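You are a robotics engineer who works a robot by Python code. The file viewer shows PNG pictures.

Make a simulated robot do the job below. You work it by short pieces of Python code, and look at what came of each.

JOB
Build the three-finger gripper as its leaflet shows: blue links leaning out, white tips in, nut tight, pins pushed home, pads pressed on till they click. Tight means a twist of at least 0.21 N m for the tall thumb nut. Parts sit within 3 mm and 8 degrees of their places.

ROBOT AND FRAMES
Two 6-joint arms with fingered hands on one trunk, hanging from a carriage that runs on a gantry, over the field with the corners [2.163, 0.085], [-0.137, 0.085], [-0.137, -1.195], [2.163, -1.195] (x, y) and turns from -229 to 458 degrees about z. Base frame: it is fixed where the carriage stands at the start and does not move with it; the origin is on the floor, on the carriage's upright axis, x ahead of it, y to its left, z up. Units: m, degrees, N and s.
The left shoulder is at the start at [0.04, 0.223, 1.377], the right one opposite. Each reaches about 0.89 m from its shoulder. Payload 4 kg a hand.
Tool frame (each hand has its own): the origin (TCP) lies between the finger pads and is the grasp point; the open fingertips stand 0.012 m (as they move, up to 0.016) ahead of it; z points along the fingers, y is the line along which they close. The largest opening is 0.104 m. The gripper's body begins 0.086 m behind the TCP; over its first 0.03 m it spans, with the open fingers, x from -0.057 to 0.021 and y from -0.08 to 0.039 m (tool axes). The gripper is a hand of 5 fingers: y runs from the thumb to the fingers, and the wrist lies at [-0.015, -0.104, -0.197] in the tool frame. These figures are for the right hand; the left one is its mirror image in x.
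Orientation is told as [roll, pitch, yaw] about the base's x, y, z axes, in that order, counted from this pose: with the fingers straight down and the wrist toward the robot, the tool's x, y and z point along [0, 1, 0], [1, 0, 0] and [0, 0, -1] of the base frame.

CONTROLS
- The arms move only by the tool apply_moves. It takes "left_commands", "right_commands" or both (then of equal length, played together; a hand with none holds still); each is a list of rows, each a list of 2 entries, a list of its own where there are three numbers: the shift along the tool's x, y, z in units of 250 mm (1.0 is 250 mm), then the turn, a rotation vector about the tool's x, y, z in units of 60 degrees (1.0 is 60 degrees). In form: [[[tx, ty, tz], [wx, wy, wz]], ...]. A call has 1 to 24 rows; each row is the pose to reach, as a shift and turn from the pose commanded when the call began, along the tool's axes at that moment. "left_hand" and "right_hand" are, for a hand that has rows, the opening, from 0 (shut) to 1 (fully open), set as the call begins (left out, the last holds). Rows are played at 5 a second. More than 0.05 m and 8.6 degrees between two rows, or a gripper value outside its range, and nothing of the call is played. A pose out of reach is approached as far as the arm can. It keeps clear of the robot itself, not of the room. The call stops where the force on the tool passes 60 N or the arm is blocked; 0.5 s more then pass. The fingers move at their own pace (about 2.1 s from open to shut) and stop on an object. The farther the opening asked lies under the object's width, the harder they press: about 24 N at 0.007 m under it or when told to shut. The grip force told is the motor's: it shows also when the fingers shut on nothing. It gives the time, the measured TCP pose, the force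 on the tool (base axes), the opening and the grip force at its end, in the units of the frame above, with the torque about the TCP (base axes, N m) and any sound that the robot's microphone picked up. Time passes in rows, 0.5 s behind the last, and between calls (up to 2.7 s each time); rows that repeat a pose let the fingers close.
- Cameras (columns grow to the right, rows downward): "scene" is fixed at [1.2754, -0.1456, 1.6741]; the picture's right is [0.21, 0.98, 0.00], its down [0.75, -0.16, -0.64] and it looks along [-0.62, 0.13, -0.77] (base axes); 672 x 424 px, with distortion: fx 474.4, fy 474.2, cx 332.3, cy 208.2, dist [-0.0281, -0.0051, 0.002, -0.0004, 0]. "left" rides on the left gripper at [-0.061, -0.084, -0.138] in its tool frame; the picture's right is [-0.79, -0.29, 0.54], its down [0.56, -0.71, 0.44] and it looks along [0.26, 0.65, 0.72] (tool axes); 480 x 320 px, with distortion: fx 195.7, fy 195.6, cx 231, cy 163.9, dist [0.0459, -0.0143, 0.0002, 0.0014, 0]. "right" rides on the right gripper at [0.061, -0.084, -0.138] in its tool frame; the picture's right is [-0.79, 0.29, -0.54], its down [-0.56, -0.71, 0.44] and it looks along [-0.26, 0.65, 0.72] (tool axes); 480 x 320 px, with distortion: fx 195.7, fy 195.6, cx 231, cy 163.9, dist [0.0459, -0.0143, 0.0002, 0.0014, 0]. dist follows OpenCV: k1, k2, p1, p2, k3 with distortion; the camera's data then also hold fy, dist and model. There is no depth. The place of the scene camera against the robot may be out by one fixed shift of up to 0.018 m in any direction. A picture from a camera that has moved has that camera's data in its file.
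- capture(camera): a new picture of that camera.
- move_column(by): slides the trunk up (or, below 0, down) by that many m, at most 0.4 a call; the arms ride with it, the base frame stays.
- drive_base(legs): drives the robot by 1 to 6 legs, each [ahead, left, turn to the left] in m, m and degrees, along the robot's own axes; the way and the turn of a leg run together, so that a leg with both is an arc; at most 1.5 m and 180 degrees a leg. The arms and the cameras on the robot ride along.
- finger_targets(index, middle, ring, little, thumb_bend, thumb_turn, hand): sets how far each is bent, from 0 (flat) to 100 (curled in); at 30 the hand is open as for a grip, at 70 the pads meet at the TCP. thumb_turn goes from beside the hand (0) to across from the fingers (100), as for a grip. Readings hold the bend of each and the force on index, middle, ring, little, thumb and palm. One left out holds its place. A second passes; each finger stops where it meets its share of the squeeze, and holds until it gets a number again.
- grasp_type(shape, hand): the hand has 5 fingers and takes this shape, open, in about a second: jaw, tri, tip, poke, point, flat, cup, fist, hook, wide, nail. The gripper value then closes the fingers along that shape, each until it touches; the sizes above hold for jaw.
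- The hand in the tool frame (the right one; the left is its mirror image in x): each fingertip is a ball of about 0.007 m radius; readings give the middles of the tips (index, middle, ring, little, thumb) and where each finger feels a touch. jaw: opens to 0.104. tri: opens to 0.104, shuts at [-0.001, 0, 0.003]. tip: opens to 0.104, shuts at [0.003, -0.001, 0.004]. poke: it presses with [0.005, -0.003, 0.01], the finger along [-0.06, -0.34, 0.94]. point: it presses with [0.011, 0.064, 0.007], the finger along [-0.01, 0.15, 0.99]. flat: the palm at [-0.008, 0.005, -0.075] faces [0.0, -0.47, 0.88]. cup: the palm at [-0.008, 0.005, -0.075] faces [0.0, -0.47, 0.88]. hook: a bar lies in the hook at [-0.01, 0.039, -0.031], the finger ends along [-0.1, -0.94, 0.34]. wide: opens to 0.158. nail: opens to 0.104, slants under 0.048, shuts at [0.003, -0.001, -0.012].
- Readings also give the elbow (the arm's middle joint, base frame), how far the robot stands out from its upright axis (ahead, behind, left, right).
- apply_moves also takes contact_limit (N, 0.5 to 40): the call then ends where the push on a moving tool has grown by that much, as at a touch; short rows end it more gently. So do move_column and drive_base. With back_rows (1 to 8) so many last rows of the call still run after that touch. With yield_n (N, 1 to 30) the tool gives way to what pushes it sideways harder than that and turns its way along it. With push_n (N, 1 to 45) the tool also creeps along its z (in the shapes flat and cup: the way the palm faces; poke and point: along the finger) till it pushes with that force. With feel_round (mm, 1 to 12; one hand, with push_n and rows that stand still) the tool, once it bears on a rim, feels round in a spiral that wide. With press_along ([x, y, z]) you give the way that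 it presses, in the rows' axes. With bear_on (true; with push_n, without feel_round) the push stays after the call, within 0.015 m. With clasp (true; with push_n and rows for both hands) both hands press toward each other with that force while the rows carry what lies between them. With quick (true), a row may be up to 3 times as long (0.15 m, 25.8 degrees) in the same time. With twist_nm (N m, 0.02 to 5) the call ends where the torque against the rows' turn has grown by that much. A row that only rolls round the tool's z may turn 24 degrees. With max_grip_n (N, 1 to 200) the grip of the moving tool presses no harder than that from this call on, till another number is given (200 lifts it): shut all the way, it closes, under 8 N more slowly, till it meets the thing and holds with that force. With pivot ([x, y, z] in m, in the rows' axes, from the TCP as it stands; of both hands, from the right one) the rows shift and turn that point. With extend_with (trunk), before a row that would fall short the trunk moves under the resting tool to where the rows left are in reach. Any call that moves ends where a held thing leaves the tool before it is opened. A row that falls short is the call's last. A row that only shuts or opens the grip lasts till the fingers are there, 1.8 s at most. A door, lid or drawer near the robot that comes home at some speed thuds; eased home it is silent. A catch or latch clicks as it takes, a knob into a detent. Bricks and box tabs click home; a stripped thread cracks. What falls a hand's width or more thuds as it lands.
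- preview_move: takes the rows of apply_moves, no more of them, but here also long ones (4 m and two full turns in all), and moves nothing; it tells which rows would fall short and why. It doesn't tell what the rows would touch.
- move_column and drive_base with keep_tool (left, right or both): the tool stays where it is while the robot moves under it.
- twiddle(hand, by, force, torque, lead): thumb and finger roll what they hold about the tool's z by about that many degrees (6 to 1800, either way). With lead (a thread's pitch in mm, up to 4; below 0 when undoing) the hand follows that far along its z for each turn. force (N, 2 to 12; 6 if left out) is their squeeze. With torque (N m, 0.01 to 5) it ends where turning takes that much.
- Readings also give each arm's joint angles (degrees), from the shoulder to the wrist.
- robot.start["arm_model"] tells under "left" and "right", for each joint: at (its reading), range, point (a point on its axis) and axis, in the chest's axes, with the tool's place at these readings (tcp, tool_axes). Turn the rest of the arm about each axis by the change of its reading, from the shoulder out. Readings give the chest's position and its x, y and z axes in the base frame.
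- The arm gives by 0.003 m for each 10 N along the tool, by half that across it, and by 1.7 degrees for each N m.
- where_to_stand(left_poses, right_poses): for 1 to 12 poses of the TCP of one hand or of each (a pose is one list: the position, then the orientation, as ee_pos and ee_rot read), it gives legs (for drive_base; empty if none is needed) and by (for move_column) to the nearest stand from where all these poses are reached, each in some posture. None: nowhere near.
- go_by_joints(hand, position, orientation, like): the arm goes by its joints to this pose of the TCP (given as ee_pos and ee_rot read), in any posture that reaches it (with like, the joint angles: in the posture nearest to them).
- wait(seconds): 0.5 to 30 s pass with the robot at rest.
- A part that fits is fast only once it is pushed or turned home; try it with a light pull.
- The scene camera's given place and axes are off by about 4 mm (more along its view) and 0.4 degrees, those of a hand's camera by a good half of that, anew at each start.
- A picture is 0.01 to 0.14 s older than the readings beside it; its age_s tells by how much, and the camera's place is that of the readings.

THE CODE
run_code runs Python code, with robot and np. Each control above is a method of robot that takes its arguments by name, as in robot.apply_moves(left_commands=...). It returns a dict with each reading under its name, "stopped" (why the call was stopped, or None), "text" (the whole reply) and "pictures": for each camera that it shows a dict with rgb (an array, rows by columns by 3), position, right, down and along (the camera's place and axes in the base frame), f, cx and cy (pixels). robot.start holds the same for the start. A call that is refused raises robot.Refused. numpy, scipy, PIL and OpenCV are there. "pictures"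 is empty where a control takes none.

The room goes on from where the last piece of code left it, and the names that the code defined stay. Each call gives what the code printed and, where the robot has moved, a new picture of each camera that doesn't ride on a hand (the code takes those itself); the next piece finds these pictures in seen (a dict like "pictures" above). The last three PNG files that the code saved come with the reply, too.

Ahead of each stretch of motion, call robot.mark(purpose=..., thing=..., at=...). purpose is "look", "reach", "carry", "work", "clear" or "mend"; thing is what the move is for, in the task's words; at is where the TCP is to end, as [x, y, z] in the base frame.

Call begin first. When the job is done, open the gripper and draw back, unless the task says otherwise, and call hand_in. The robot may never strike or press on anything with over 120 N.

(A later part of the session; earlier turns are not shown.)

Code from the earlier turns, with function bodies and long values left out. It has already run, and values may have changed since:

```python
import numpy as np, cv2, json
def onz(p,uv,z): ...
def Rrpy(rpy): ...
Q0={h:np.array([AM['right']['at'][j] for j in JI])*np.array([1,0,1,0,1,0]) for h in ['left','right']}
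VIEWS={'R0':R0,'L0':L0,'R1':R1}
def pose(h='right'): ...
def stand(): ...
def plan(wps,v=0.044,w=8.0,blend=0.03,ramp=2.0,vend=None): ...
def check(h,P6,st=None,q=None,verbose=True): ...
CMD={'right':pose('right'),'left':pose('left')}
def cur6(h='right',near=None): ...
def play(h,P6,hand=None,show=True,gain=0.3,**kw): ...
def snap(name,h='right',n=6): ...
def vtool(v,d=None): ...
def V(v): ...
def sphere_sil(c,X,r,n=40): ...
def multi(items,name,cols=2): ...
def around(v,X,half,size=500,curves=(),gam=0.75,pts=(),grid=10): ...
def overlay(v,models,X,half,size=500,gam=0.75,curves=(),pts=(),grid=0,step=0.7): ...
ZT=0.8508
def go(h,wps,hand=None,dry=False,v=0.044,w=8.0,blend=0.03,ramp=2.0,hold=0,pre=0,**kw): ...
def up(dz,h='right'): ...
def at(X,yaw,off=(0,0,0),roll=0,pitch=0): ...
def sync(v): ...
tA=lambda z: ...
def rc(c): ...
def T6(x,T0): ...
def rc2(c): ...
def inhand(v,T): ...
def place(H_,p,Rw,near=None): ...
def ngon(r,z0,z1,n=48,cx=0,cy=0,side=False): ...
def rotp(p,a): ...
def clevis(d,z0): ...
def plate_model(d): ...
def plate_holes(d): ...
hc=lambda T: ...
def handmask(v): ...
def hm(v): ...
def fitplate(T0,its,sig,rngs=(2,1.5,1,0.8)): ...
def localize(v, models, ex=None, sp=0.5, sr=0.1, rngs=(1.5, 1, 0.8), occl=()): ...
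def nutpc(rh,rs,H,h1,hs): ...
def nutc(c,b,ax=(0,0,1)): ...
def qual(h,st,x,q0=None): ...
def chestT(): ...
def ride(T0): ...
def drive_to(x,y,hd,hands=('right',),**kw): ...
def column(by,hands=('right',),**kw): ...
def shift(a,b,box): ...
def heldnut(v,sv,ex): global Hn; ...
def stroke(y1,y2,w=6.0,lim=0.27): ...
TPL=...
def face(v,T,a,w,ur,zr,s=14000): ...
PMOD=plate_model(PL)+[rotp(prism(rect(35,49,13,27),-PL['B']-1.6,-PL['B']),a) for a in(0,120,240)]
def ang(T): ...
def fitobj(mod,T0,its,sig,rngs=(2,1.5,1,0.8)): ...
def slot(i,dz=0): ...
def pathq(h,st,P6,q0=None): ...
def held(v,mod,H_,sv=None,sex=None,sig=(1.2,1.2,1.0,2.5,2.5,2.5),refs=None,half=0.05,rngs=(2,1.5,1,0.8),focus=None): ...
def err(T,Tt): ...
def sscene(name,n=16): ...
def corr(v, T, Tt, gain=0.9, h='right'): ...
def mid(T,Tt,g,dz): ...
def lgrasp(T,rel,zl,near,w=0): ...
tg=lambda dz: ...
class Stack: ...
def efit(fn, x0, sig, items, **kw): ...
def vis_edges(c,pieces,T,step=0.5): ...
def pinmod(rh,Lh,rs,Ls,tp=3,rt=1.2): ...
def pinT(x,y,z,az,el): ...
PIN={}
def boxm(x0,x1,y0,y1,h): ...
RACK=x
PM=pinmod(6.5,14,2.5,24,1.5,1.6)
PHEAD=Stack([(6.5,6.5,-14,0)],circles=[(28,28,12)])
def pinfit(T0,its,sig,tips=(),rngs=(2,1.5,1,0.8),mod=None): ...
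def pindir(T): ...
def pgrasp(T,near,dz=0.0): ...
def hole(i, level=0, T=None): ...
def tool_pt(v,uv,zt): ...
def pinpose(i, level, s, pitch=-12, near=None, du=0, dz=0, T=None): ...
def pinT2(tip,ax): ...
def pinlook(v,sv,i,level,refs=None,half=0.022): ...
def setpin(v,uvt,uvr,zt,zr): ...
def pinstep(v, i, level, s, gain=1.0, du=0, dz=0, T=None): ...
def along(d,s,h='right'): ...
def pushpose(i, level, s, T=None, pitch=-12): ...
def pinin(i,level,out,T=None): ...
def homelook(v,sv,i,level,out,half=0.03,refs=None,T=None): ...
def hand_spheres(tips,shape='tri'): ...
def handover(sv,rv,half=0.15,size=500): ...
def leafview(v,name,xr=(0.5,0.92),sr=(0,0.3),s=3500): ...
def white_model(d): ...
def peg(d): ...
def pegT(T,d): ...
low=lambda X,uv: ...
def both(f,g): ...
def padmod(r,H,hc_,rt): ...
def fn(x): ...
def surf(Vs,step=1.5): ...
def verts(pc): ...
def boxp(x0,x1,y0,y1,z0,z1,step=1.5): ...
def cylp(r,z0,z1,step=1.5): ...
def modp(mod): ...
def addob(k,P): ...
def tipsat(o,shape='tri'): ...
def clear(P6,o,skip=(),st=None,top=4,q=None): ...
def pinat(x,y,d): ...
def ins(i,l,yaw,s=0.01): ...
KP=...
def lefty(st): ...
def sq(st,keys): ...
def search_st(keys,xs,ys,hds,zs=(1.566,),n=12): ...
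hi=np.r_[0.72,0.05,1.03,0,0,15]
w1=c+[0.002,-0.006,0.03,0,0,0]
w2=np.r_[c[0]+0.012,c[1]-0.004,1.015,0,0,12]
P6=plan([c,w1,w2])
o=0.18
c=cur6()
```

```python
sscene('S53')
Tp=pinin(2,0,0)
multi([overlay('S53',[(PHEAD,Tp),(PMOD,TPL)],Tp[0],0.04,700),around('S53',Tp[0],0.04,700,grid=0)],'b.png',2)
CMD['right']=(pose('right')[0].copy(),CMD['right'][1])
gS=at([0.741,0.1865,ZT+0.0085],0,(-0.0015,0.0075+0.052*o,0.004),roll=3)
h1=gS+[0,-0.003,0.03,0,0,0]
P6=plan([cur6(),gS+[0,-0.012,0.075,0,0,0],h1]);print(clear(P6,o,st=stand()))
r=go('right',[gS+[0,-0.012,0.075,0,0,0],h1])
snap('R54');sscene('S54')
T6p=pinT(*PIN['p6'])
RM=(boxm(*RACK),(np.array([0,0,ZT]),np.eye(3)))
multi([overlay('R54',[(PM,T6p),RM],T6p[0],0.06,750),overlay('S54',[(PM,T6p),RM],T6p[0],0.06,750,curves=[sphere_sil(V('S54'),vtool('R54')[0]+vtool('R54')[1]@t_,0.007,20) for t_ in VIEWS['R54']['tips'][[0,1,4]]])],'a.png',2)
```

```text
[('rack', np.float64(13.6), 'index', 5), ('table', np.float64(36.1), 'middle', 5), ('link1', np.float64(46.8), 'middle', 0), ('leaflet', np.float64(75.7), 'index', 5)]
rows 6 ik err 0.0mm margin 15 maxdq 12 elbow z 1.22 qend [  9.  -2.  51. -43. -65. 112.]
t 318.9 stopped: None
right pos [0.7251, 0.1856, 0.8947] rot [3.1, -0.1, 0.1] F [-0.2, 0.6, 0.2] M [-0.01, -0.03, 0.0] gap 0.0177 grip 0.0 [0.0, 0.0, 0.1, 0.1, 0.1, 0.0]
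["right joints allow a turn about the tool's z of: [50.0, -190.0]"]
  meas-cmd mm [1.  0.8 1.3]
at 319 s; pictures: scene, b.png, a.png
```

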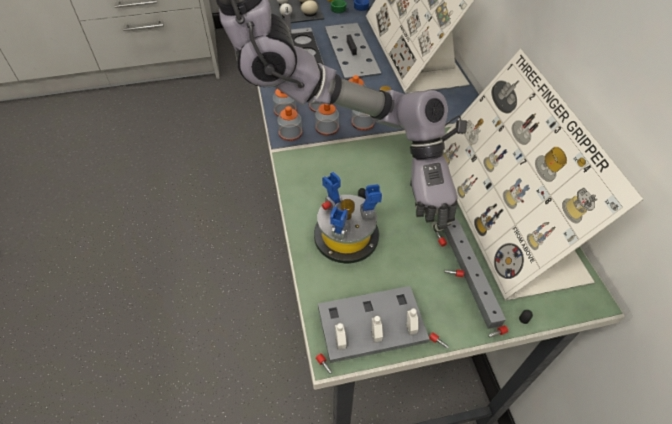

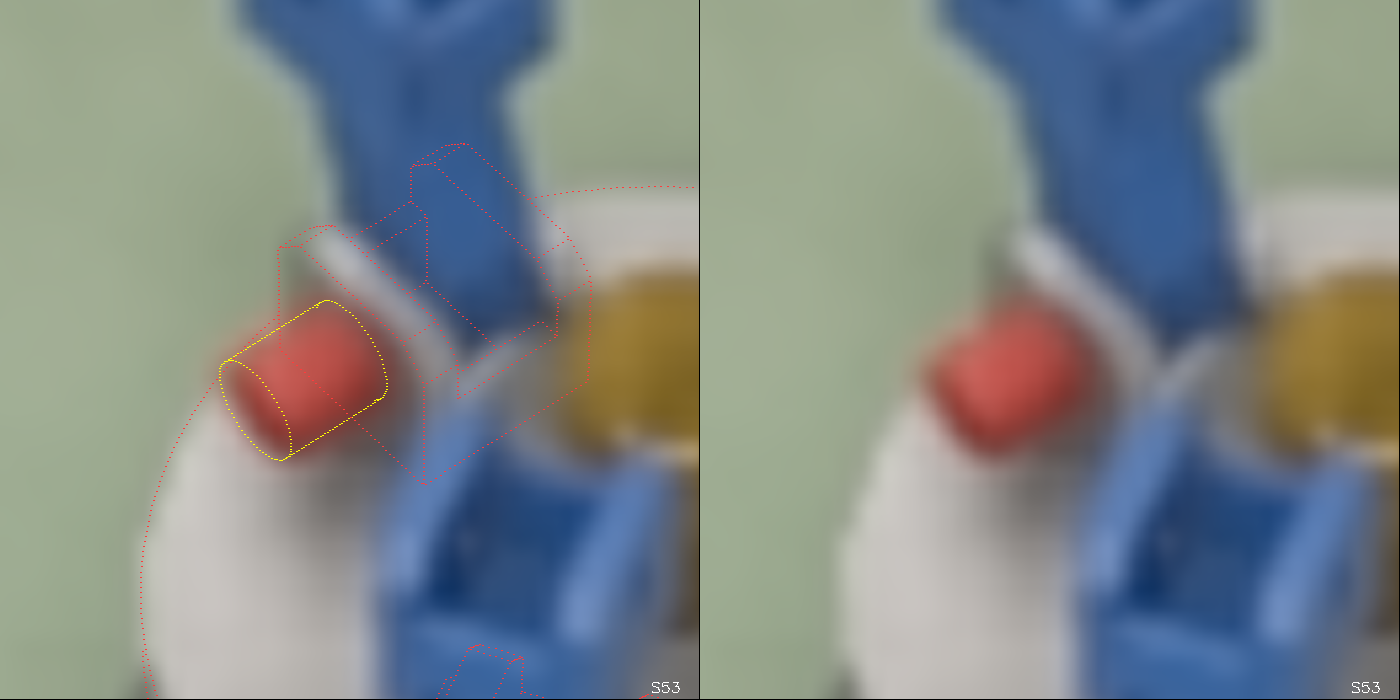

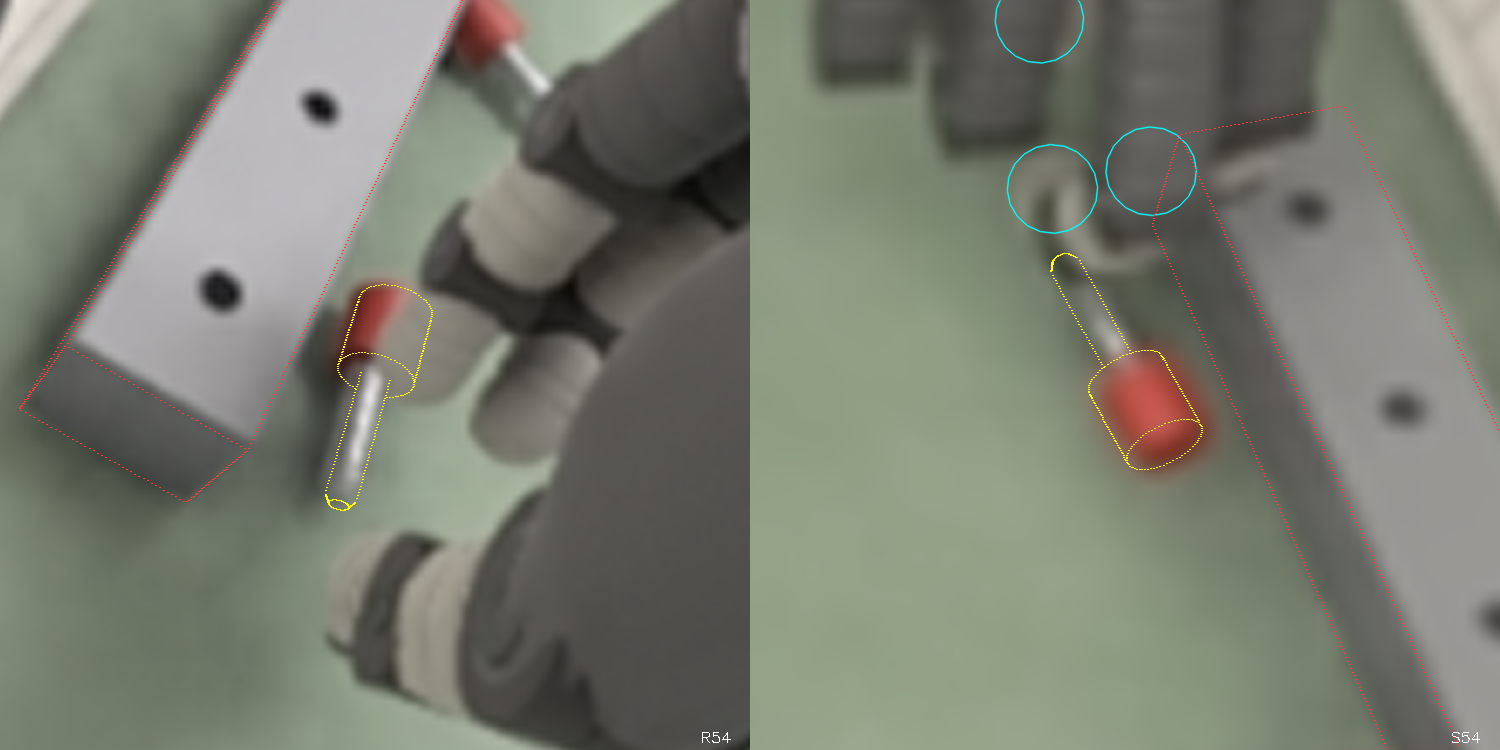

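```python
T6p=pinfit(T6p,[('R54',1,hm('R54'))],(1.5,1.5,0.1,0.5,0.5,3),mod=PM);print(T6p[0],pindir(T6p))
print(vtool('R54')[0]-CMD['right'][0])
sync('R54')
o=0.55;sh=T6p[0]+T6p[1][:,2]*0.014
gS=at([sh[0],sh[1]-0.0005,ZT+0.0088],0,(-0.0005,0.0075+0.052*o,0.004),roll=3)
c=cur6();wA=gS.copy();wA[2]=c[2]-0.008
print(clear([gS],o),gS,c)
r=go('right',[wA,gS],hand=o,v=0.005,ramp=0,blend=0.008,contact_limit=2)
snap('R55');sscene('S55');print(VIEWS['R55']['tips']*1e3)
multi([overlay('R55',[(PM,T6p),RM],T6p[0],0.04,750),overlay('S55',[(PM,T6p),RM],T6p[0],0.06,750)],'a.png',2)
```

```text
n/med [(65, 0.2)]
fit [-0.03  1.42 -0.   -0.    0.01  0.46] [0.31 0.21 0.1  0.5  0.49 0.92]
[0.755776   0.19001315 0.85746892] (np.float64(-173.7463619480814), np.float64(1.1059887537255035))
[0.00049934 0.00042199 0.00079938]
[('rack', np.float64(1.4), 'index', 0), ('table', np.float64(7.0), 'middle', 0), ('pad1', np.float64(52.8), 'thumb', 0), ('link1', np.float64(61.3), 'palm', 0)] [0.7057619  0.18827838 0.86362069 3.         0.         0.        ] [0.72492734 0.18545401 0.8945705  3.         0.         0.        ]
rows 9 ik err 0.1mm margin 20 maxdq 2 elbow z 1.23 qend [ 13.  -3.  39. -48. -60. 120.]
t 321.0 stopped: None
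right pos [0.7066, 0.1878, 0.8627] rot [3.1, -0.1, 0.1] F [-0.4, -0.6, -0.9] M [0.02, -0.03, -0.01] gap 0.0557 grip 0.1 [0.0, 0.1, 0.0, 0.0, 0.0, 0.0]
["right joints allow a turn about the tool's z of: [30.0, -70.0]"]
  meas-cmd mm [ 0.8 -0.5 -0.9]
[[  8.7  35.4   5. ]
 [ -9.3  35.    4.1]
 [-26.5  -7.4 -55.8]
 [-42.1 -10.  -62.5]
 [  0.5 -35.8   2.9]]
at 321 s; pictures: scene, a.png
```

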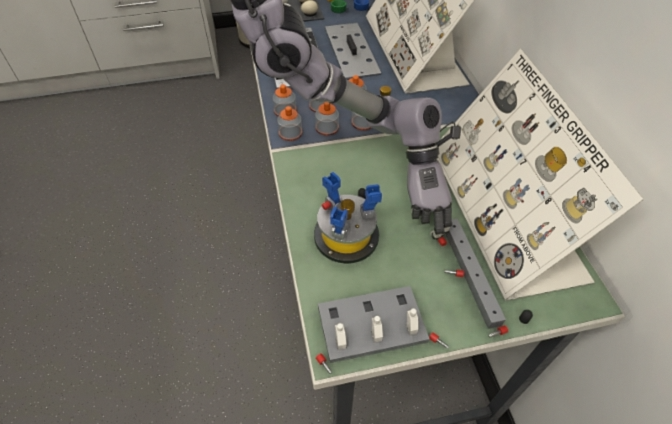

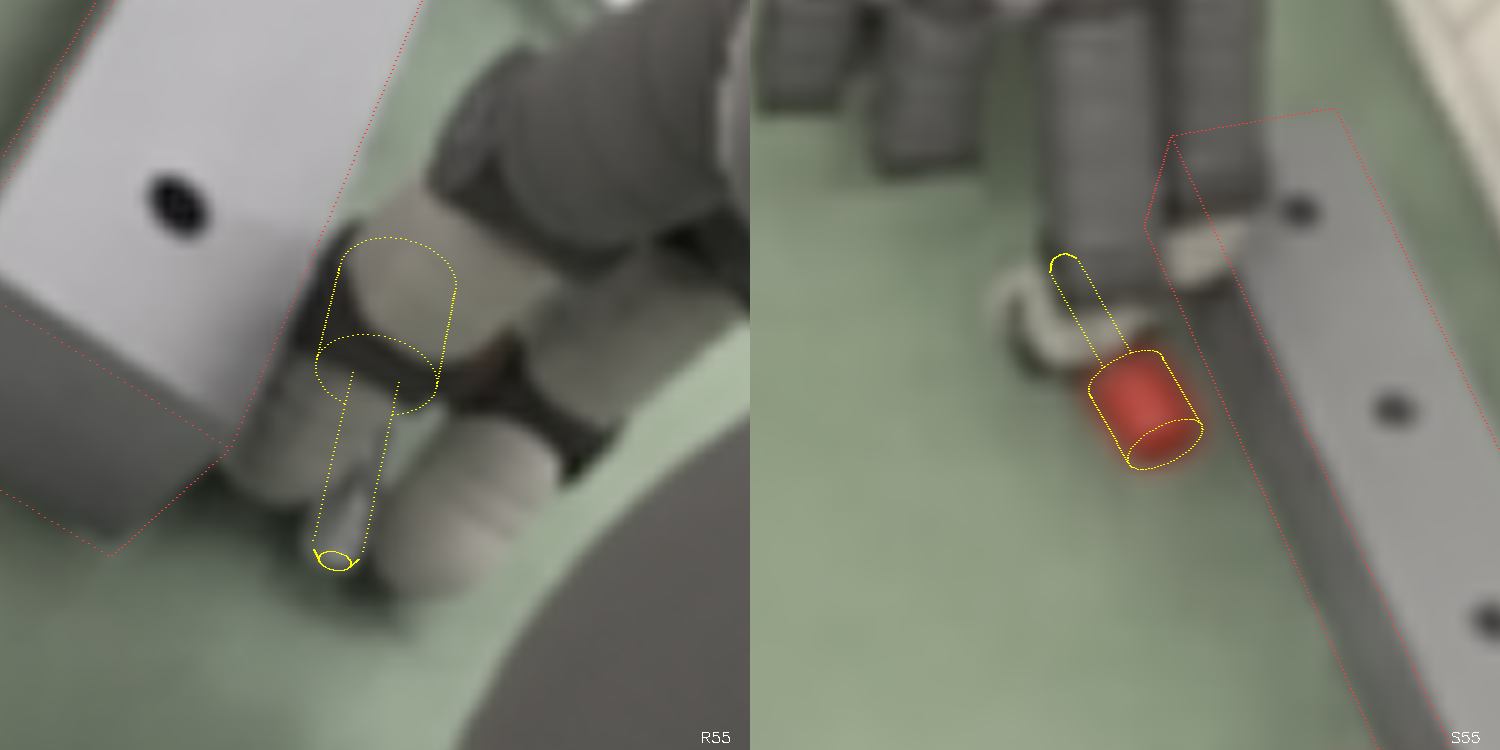

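```python
robot.mark(purpose='work',thing='lower pin: draw it clear of the rack',at=[0.722,0.137,0.864])
off=np.array([-0.0005,0.035,0.004]);c=cur6();F0=c[:3]+Rrpy(c[3:])@off
w1=at(F0+[0.004,-0.018,0.001],3,off,roll=2);w2=at(F0+[0.014,-0.040,0.001],20,off,roll=0)
P6=plan([c,w1,w2],v=0.004,w=2.5,blend=0.01);print(clear(P6,0.55,st=stand()))
r=go('right',[w1,w2],v=0.004,w=2.5,blend=0.01,ramp=1.5,contact_limit=4)
snap('R56');sscene('S56');print(VIEWS['R56']['tips']*1e3)
f=F0+[0.025,-0.04,0]
multi([around('R56',f,0.05,750),around('S56',f,0.06,750)],'a.png',2)
```

```text
[('link1', np.float64(1.0), 'palm', 15), ('rack', np.float64(2.9), 'index', 0), ('table', np.float64(6.8), 'middle', 0), ('base', np.float64(31.4), 'little', 15)]
rows 15 ik err 0.1mm margin 20 maxdq 2 elbow z 1.22 qend [ -2.  -1.  57. -47. -52.  99.]
t 324.5 stopped: None
right pos [0.7235, 0.1355, 0.8635] rot [-0.2, -0.1, 20.3] F [0.1, 0.9, 0.6] M [0.01, 0.02, 0.01] gap 0.0557 grip 0.0 [0.0, 0.1, 0.0, 0.0, 0.1, 0.1]
["right joints allow a turn about the tool's z of: [80.0, -170.0]"]
  meas-cmd mm [ 1.5 -0.8 -0.8]
[[  8.7  35.4   5. ]
 [ -9.3  35.    4.1]
 [-26.5  -7.4 -55.8]
 [-42.1 -10.  -62.5]
 [  0.5 -35.8   2.9]]
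at 325 s; pictures: scene, a.png
```

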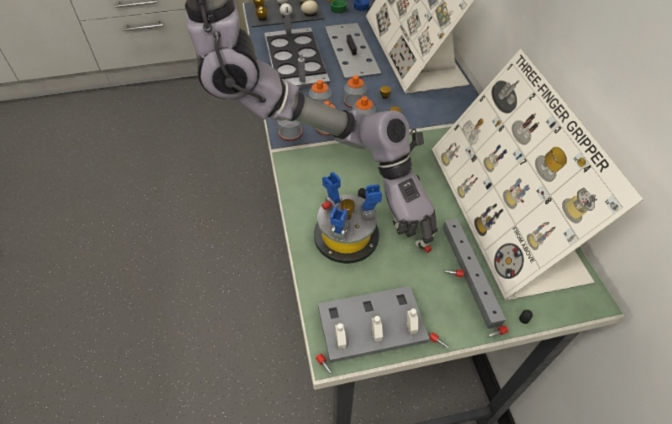

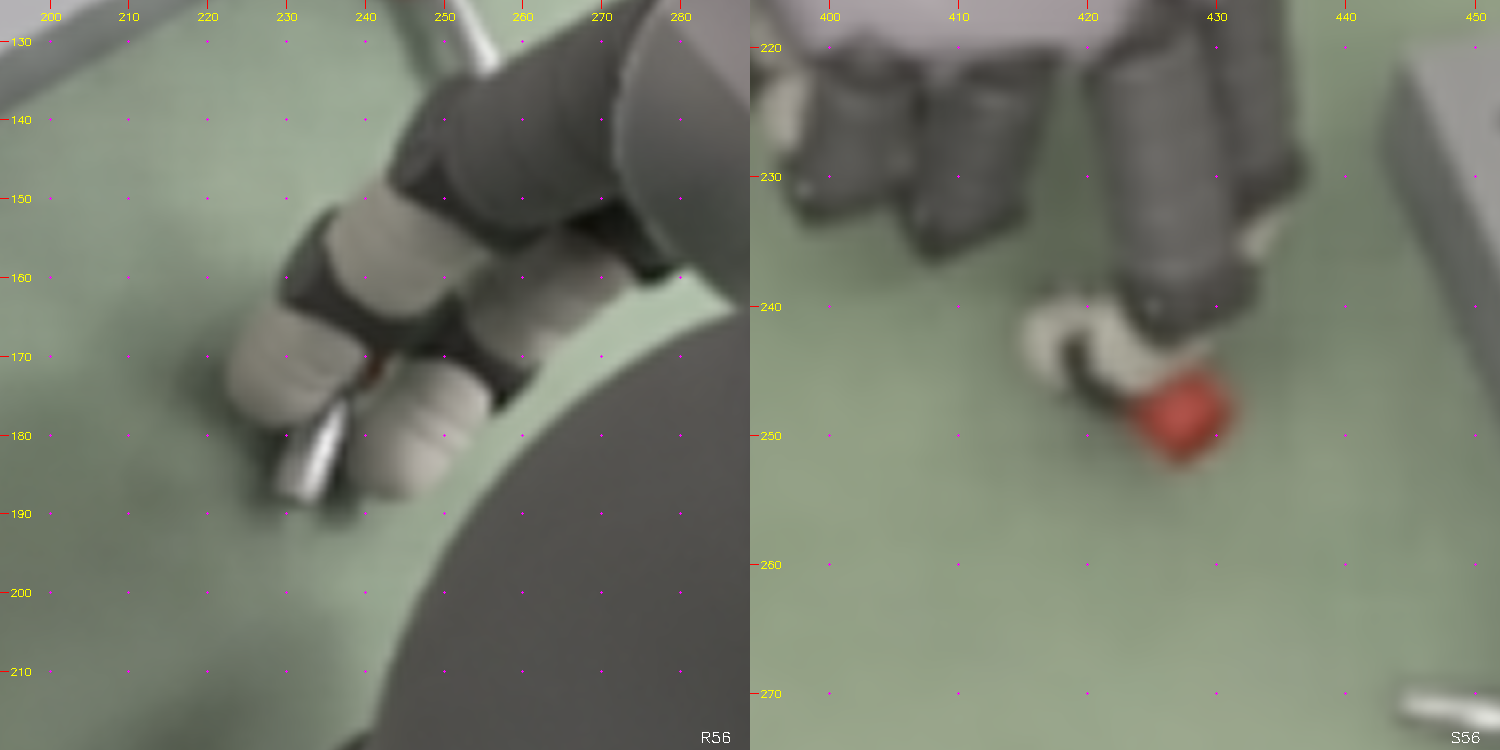

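```python
hc0=onz(V('S56'),(427.4,248.4),0.8573);tp0=onz(V('R56'),(231.8,187.5),0.856);print(hc0,tp0)
d0=np.degrees(np.arctan2(*(tp0-hc0)[1::-1]))%360;print(d0,np.linalg.norm(tp0-hc0))
Tn=pinat(hc0[0]*1e3+7*np.cos(np.radians(d0)),hc0[1]*1e3+7*np.sin(np.radians(d0)),d0)
g=pgrasp(Tn,90);print(g,clear(g,0.24))
c=cur6();F0=c[:3]+Rrpy(c[3:])@off
w1=at(F0+[0,0,0.012],20,off,roll=-3);w2=np.r_[0.762,0.158,0.895,0,0,40];w3=g+[0,0,0.022,0,0,0]
P6=plan([c,w1,w2,w3]);print(len(P6),clear(P6,np.maximum(0.24,0.55-np.arange(1,len(P6)+1)*0.09),st=stand()));check('right',P6)
for x in P6: print(x.round(3),clear(x,0.3,top=2))
```

```text
[0.77393202 0.15516512 0.8573    ] [0.7453553  0.14326355 0.856     ]
202.61063450719806 0.030983323338419595
[  0.77254732   0.15458842   0.8618       0.           0.
 112.61063451] [('table', np.float64(5.1), 'middle', 0), ('rack', np.float64(7.2), 'middle', 0), ('link1', np.float64(21.0), 'cam', 0), ('link0', np.float64(41.8), 'cam', 0)]
14 [('link1', np.float64(9.1), 'palm', 0), ('table', np.float64(18.8), 'index', 0), ('rack', np.float64(19.0), 'middle', 13), ('base', np.float64(39.6), 'little', 0)]
rows 14 ik err 0.1mm margin 22 maxdq 15 elbow z 1.22 qend [ -4.  23.  71.  53. -39. -48.]
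[ 0.725  0.137  0.875 -2.376  0.    21.125] [('link1', np.float64(9.1), 'palm', 0), ('table', np.float64(18.6), 'index', 0)]
[ 0.738  0.145  0.884 -1.808  0.    27.948] [('link1', np.float64(16.5), 'palm', 0), ('table', np.float64(27.0), 'index', 0)]
[ 0.753  0.153  0.891 -0.683  0.    35.503] [('link1', np.float64(25.2), 'flange', 0), ('rack', np.float64(28.8), 'index', 0)]
[ 7.6200e-01  1.5800e-01  8.9400e-01 -4.0000e-02  0.0000e+00  4.3109e+01] [('rack', np.float64(24.5), 'index', 0), ('link1', np.float64(28.1), 'flange', 0)]
[ 0.764  0.157  0.893  0.     0.    50.747] [('rack', np.float64(22.9), 'index', 0), ('link1', np.float64(27.3), 'flange', 0)]
[ 0.765  0.157  0.892  0.     0.    58.384] [('rack', np.float64(21.8), 'index', 0), ('link1', np.float64(28.0), 'flange', 0)]
[ 0.766  0.157  0.891  0.     0.    66.022] [('rack', np.float64(21.1), 'index', 0), ('link1', np.float64(30.7), 'flange', 0)]
[ 0.767  0.156  0.89   0.     0.    73.659] [('rack', np.float64(20.9), 'index', 0), ('table', np.float64(33.2), 'middle', 0)]
[ 0.768  0.156  0.889  0.     0.    81.297] [('rack', np.float64(20.7), 'index', 0), ('table', np.float64(32.0), 'middle', 0)]
[ 0.769  0.156  0.887  0.     0.    88.934] [('rack', np.float64(19.8), 'middle', 0), ('table', np.float64(30.8), 'middle', 0)]
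[ 0.77   0.155  0.886  0.     0.    96.572] [('rack', np.float64(18.4), 'middle', 0), ('table', np.float64(29.7), 'middle', 0)]
[  0.771   0.155   0.885   0.      0.    104.209] [('rack', np.float64(17.5), 'middle', 0), ('table', np.float64(28.5), 'middle', 0)]
[  0.772   0.155   0.884   0.      0.    110.319] [('rack', np.float64(17.1), 'middle', 0), ('table', np.float64(27.5), 'middle', 0)]
[  0.773   0.155   0.884   0.      0.    112.611] [('rack', np.float64(17.0), 'middle', 0), ('table', np.float64(27.2), 'middle', 0)]
at 325 s; pictures: none, as the robot has not moved
```

```python
robot.mark(purpose='reach',thing='lower pin (head)',at=g[:3].round(3).tolist())
def gosafe(wps,o,minc=3,skip=(),dry=False,**kw):
    c=cur6(near=wps[0][5]);P6=plan([c]+list(wps),kw.get('v',0.044),kw.get('w',8.0),kw.get('blend',0.03),kw.get('ramp',2.0))
    Pd=np.array([P6[i]*(1-t)+P6[i+1]*t for i in range(len(P6)-1) for t in(0,0.33,0.67)]+[P6[-1]])
    cl=clear(Pd,o,skip=skip,st=stand());print('clear',[(a,float(b),c_,d//3) for a,b,c_,d in cl])
    if dry: check('right',P6);return P6
    assert cl[0][1]>=minc,'clearance'
    return go('right',wps,**kw)
Pl=np.array([at(F0+[0,0,z],20,off,roll=-z*200) for z in(0.002,0.006,0.014)])
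r=play('right',np.r_[Pl,P6[1:3]],show=False)
r=gosafe([w2,w3],0.3,hand=0.24)
snap('R57');sscene('S57')
multi([overlay('R57',[(PM,Tn)],Tn[0],0.04,750),overlay('S57',[(PM,Tn)],Tn[0],0.06,750)],'a.png',2)
```

```text
clear [('rack', 17.0, 'middle', 11), ('table', 27.2, 'middle', 11), ('link1', 27.2, 'flange', 2), ('link0', 53.5, 'cam', 11)]
rows 12 ik err 0.1mm margin 29 maxdq 15 elbow z 1.22 qend [ -4.  23.  71.  53. -39. -48.]
t 328.9 stopped: None
right pos [0.7715, 0.1546, 0.8838] rot [-0.4, -0.1, 112.9] F [0.1, 0.3, 0.1] M [-0.01, -0.03, 0.0] gap 0.0251 grip 0.1 [0.0, 0.1, 0.0, 0.0, 0.0, 0.0]
["right joints allow a turn about the tool's z of: [160.0, -60.0]"]
  meas-cmd mm [-1.  0.  0.]
at 329 s; pictures: scene, a.png
```

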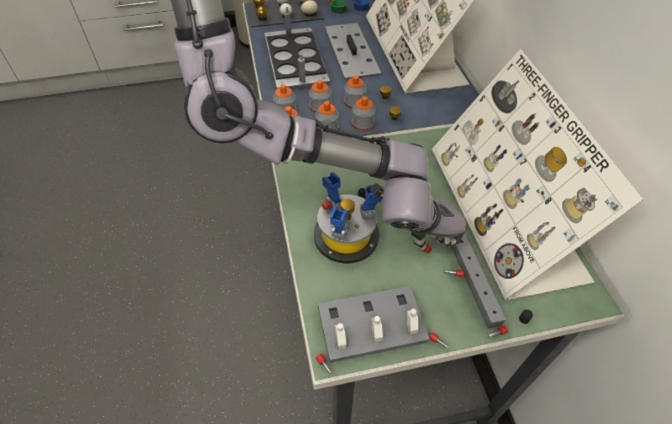

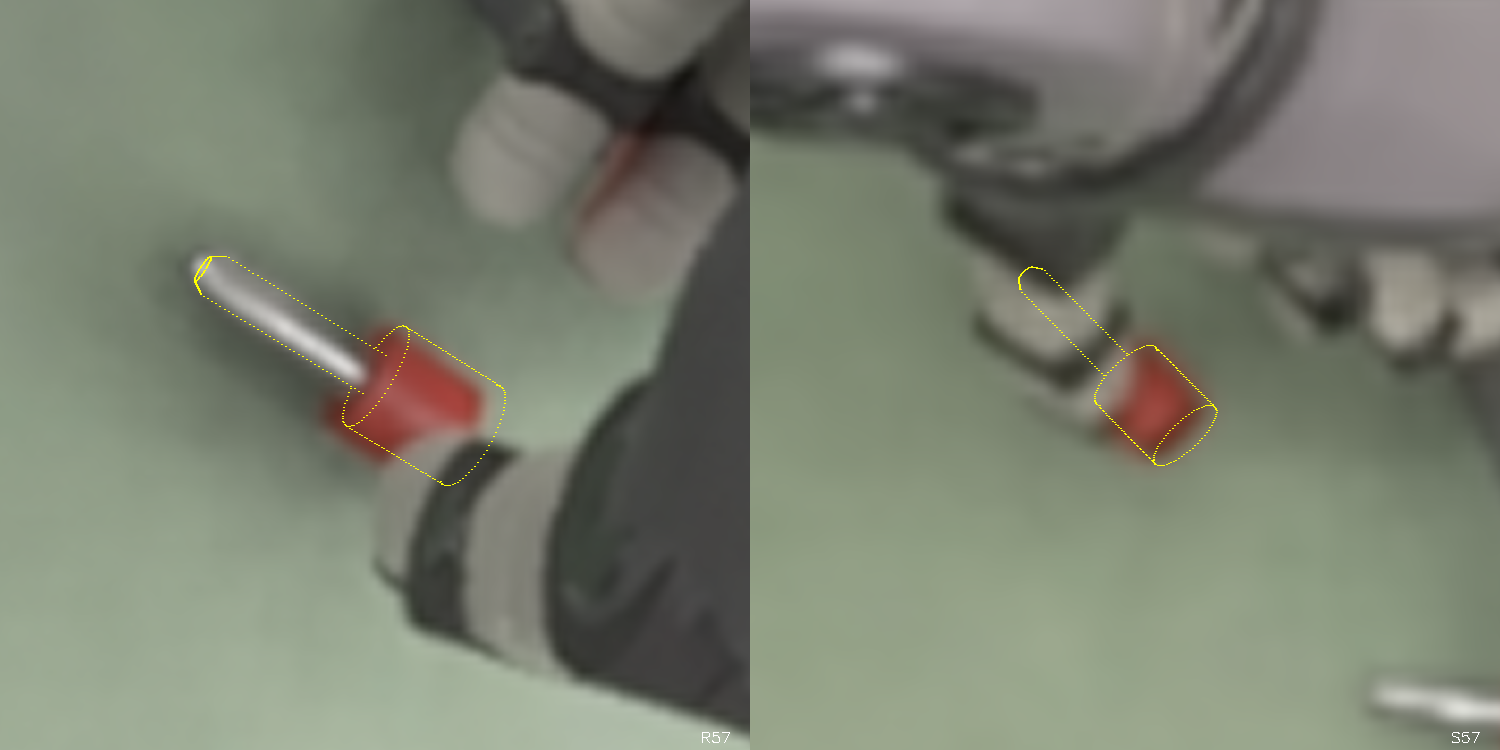

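```python
Tn=pinfit(Tn,[('R57',1,hm('R57'))],(2,2,0.1,0.3,0.3,5),mod=PM,rngs=(3,2,1.5,1,0.8));print(Tn[0],pindir(Tn))
Th=pinfit(Tn,[('R57',1,hm('R57'))],(2,2,0.1,0.3,0.3,0.5),mod=PHEAD,rngs=(2,1.5,1,0.8));print(Th[0],pindir(Th))
multi([overlay('R57',[(PM,Tn)],Tn[0],0.03,750),overlay('R57',[(PM,Th)],Tn[0],0.03,750),overlay('R44',[(PM,pinT(*PIN['p1']))],pinT(*PIN['p1'])[0],0.03,750),around('R46',vtool('R46')[0],0.03,750,grid=5)],'a.png',2)
print(vtool('R57')[0]-CMD['right'][0],pgrasp(Th,100))
```

```text
n/med [(59, 0.3)]
fit [-0.97 -1.02 -0.   -0.    0.   -3.84] [0.26 0.2  0.1  0.3  0.3  0.95]
[0.76650175 0.15145422 0.85729614] (np.float64(-161.2329668881321), np.float64(0.005290600174061953))
n/med [(38, 0.18)]
fit [-0.22 -0.12 -0.   -0.    0.01  0.02] [0.26 0.24 0.1  0.3  0.3  0.49]
[0.7662796  0.15133357 0.85729591] (np.float64(-161.20967064828602), np.float64(0.010702994388745635))
[-6.07611037e-04 -2.67718426e-04 -3.89638549e-05] [  0.77148647   0.15310515   0.8618       0.           0.
 108.79032935]
at 329 s; pictures: a.png
```

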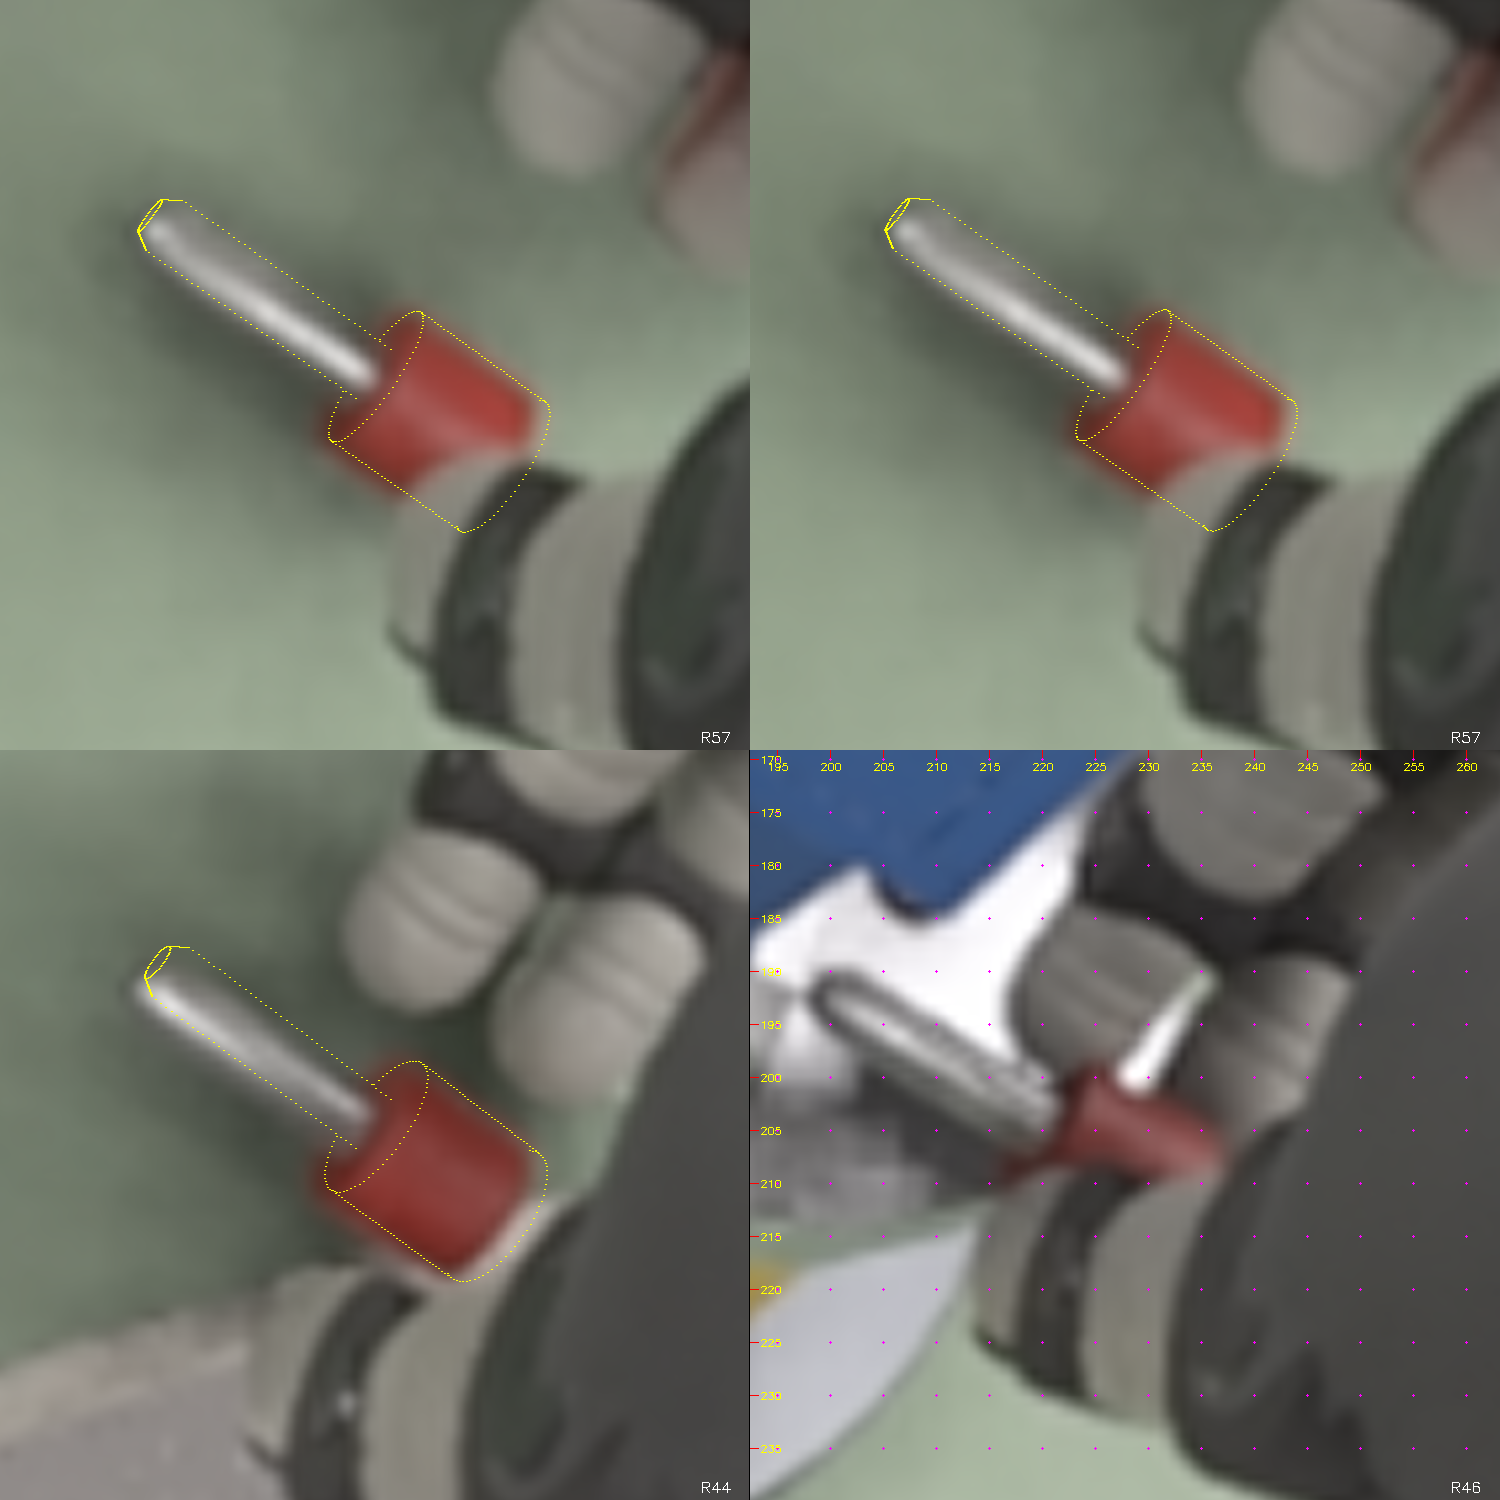

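```python
sync('R57');g=pgrasp(Th,100)
r=gosafe([g+[0,0,0.008,0,0,0],g+[0,0,0.0003,0,0,0]],0.24,v=0.005,w=2,ramp=0,blend=0.004,contact_limit=2)
r=play('right',[up(0.0003)],hand=0,gain=0,max_grip_n=12)
snap('R58');print(VIEWS['R58']['tips']*1e3)
multi([around('R58',vtool('R58')[0]+vtool('R58')[1]@[0.01,0,0.004],0.025,900,grid=5)],'a.png',1)
```

```text
clear [('table', 5.4, 'middle', 4), ('rack', 8.4, 'middle', 4), ('link1', 15.0, 'cam', 4), ('link0', 42.0, 'cam', 4)]
rows 5 ik err 0.1mm margin 44 maxdq 1 elbow z 1.24 qend [ -3.  21.  65.  53. -34. -48.]
t 330.8 stopped: stopped in row 5 (right hand): the force on the tool changed by as much as was asked; the commanded pose now lies on the row's line, as far along as the tool got
right pos [0.7725, 0.1533, 0.8616] rot [-0.2, -0.1, 108.9] F [0.5, 1.0, 1.2] M [-0.02, 0.02, -0.04] gap 0.0255 grip 0.1 [0.1, 0.0, 0.0, 0.1, 0.7, 0.0]
["right joints allow a turn about the tool's z of: [150.0, -50.0]", "stopped in row 5 (right hand): the force on the tool changed by as much as was asked; the commanded pose now lies on the row's line, as far along as the tool got"]
t 331.5 stopped: None
right pos [0.771, 0.1526, 0.8625] rot [-0.2, -0.1, 108.9] F [-1.3, -0.1, 0.3] M [-0.02, -0.02, -0.03] gap 0.0129 grip 0.1 [0.3, 0.3, 0.0, 0.0, 1.1, 0.0]
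["right joints allow a turn about the tool's z of: [150.0, -50.0]"]
  meas-cmd mm [-1.5 -0.7  0.6]
[[  6.9  13.    3.8]
 [-10.4  13.    4.4]
 [-26.5  -7.4 -55.8]
 [-42.1 -10.  -62.5]
 [ -0.7 -14.6   3.4]]
at 331 s; pictures: scene, a.png
```

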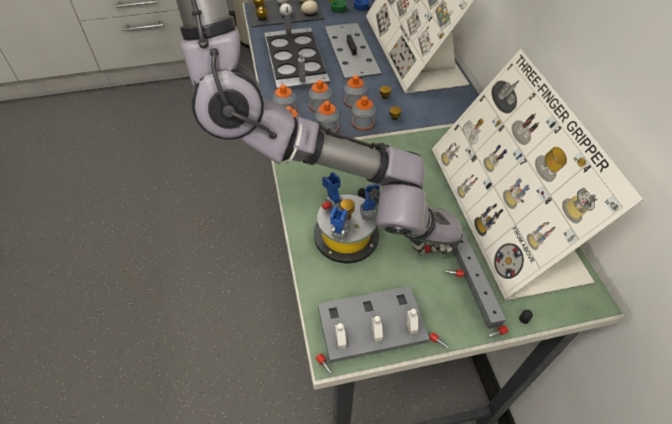

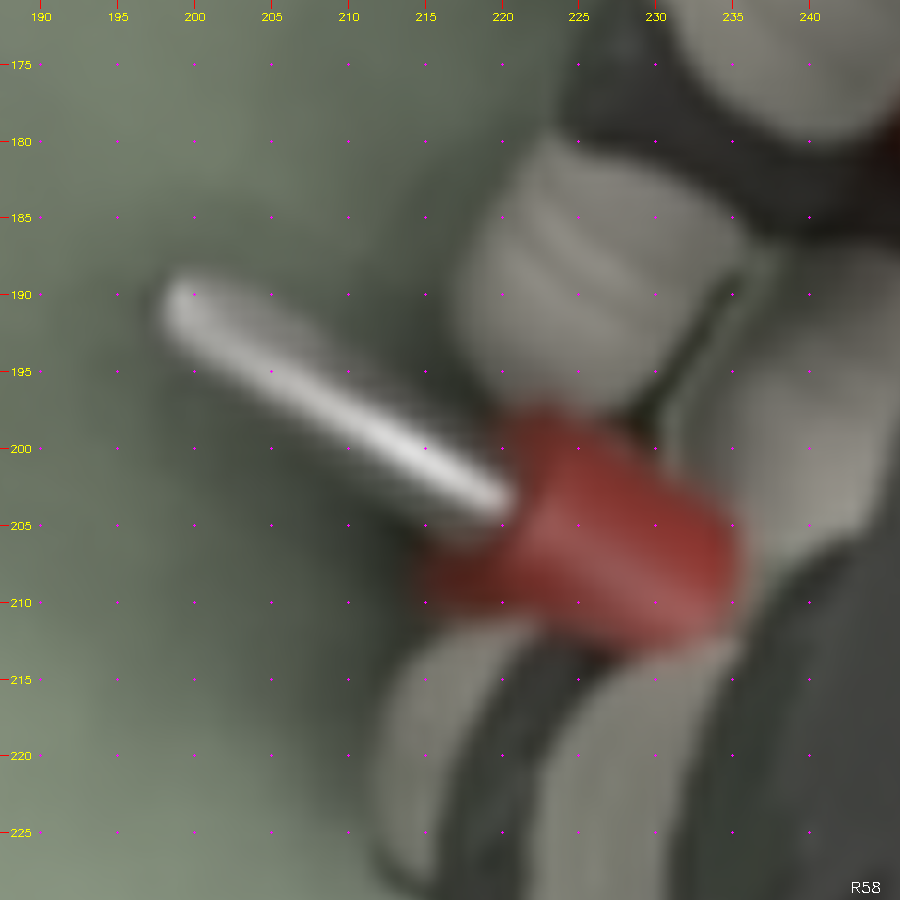

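```python
snap('R58');setpin('R58',(198.6,190.6),(219.6,203.0),0.005,0.005)
tg_=pinpose(0,0,0.005,near=140);print(tg_)
p,d=hole(0,0);c=cur6()
w1=c+[0.002,0,0.02,0,0,0];w2=np.r_[tg_[:3]-d*0.045+[0.008,0,0.008],tg_[3:]];w3=np.r_[tg_[:3]-d*0.015,tg_[3:]]
P6=gosafe([w1,w2,w3,tg_],0.09,dry=True)
for x in P6: print(x.round(3),clear(x,0.09,top=3))
```

```text
tip [28.46 -0.97  5.  ] root [ 5.93 -0.3   5.  ] len 22.54
[ 7.63591854e-01  1.50220457e-02  9.32220374e-01  3.64397044e-01
 -1.19945471e+01  1.45653864e+02]
clear [('base', 8.2, 'thumb', 7), ('link1', 16.7, 'middle', 7), ('link0', 17.2, 'index', 7), ('table', 21.5, 'middle', 0)]
rows 8 ik err 0.0mm margin 41 maxdq 12 elbow z 1.25 qend [-25.  42.  84. 103. -49. -96.]
[ 7.74000e-01  1.52000e-01  8.78000e-01  6.00000e-03 -1.88000e-01
  1.09368e+02] [('table', np.float64(21.5), 'middle', 0), ('rack', np.float64(23.4), 'middle', 0), ('link1', np.float64(29.9), 'cam', 0)]
[ 7.79000e-01  1.34000e-01  8.93000e-01  7.00000e-02 -2.29900e+00
  1.15857e+02] [('table', np.float64(36.9), 'middle', 0), ('link0', np.float64(43.3), 'cam', 0), ('rack', np.float64(47.1), 'middle', 0)]
[ 7.83000e-01  1.14000e-01  9.05000e-01  1.41000e-01 -4.65200e+00
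  1.23087e+02] [('link0', np.float64(47.1), 'cam', 0), ('table', np.float64(48.3), 'thumb', 0), ('link1', np.float64(59.9), 'palm', 0)]
[ 7.87000e-01  9.50000e-02  9.16000e-01  2.13000e-01 -7.00500e+00
  1.30318e+02] [('link1', np.float64(51.1), 'index', 0), ('base', np.float64(55.8), 'index', 0), ('table', np.float64(59.0), 'thumb', 0)]
[ 7.91000e-01  7.50000e-02  9.27000e-01  2.84000e-01 -9.35700e+00
  1.37548e+02] [('base', np.float64(42.7), 'index', 0), ('link1', np.float64(43.7), 'index', 0), ('table', np.float64(69.7), 'thumb', 0)]
[ 7.9100e-01  5.1000e-02  9.3700e-01  3.5500e-01 -1.1697e+01  1.4474e+02] [('base', np.float64(30.5), 'index', 0), ('link1', np.float64(40.9), 'index', 0), ('link0', np.float64(60.3), 'index', 0)]
[ 7.71000e-01  2.50000e-02  9.33000e-01  3.64000e-01 -1.19950e+01
  1.45654e+02] [('base', np.float64(8.9), 'index', 0), ('link1', np.float64(23.2), 'middle', 0), ('link0', np.float64(28.5), 'index', 0)]
[ 7.64000e-01  1.50000e-02  9.32000e-01  3.64000e-01 -1.19950e+01
  1.45654e+02] [('base', np.float64(8.2), 'thumb', 0), ('link1', np.float64(16.7), 'middle', 0), ('link0', np.float64(17.2), 'index', 0)]
at 331 s; pictures: none, as the robot has not moved
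```

```python
robot.mark(purpose='carry',thing='lower pin',at=tg_[:3].round(3).tolist())
r=gosafe([w1,w2,w3,tg_],0.09,v=0.03,ramp=2.5)
snap('R59');sscene('S59');print(VIEWS['R59']['tips']*1e3)
pinlook('R59','S59',0,0)
```

```text
clear [('base', 8.2, 'thumb', 8), ('table', 15.2, 'middle', 0), ('link1', 16.7, 'middle', 8), ('link0', 17.2, 'index', 8)]
rows 9 ik err 0.1mm margin 41 maxdq 12 elbow z 1.25 qend [-25.  42.  84. 103. -49. -96.]
t 333.8 stopped: None
right pos [0.7625, 0.014, 0.9336] rot [0.4, -11.9, 145.7] F [0.2, -0.5, -0.5] M [0.0, 0.02, -0.02] gap 0.0002 grip 11.8 [0.1, 0.0, 0.0, 0.1, 0.0, 0.1]
["right joints allow a turn about the tool's z of: [40.0, -110.0]"]
  meas-cmd mm [-1.1 -1.   1.4]
[[  5.9   4.3   4.2]
 [-10.3   0.9   2.8]
 [-26.5  -6.9 -63.6]
 [-42.1  -9.9 -67. ]
 [ -0.1  -4.4   1.3]]
n/med [(493, 0.28), (24, 0.38)]
R59 tool shift mm/deg [ 0.59 -0.83 -0.41  0.   -0.    0.05] sd [0.21 0.17 0.31 0.1  0.09 0.08]
tip rel hole (along,out,up) mm [-3.54  0.63  0.19]
at 344 s; pictures: scene, a.png
```

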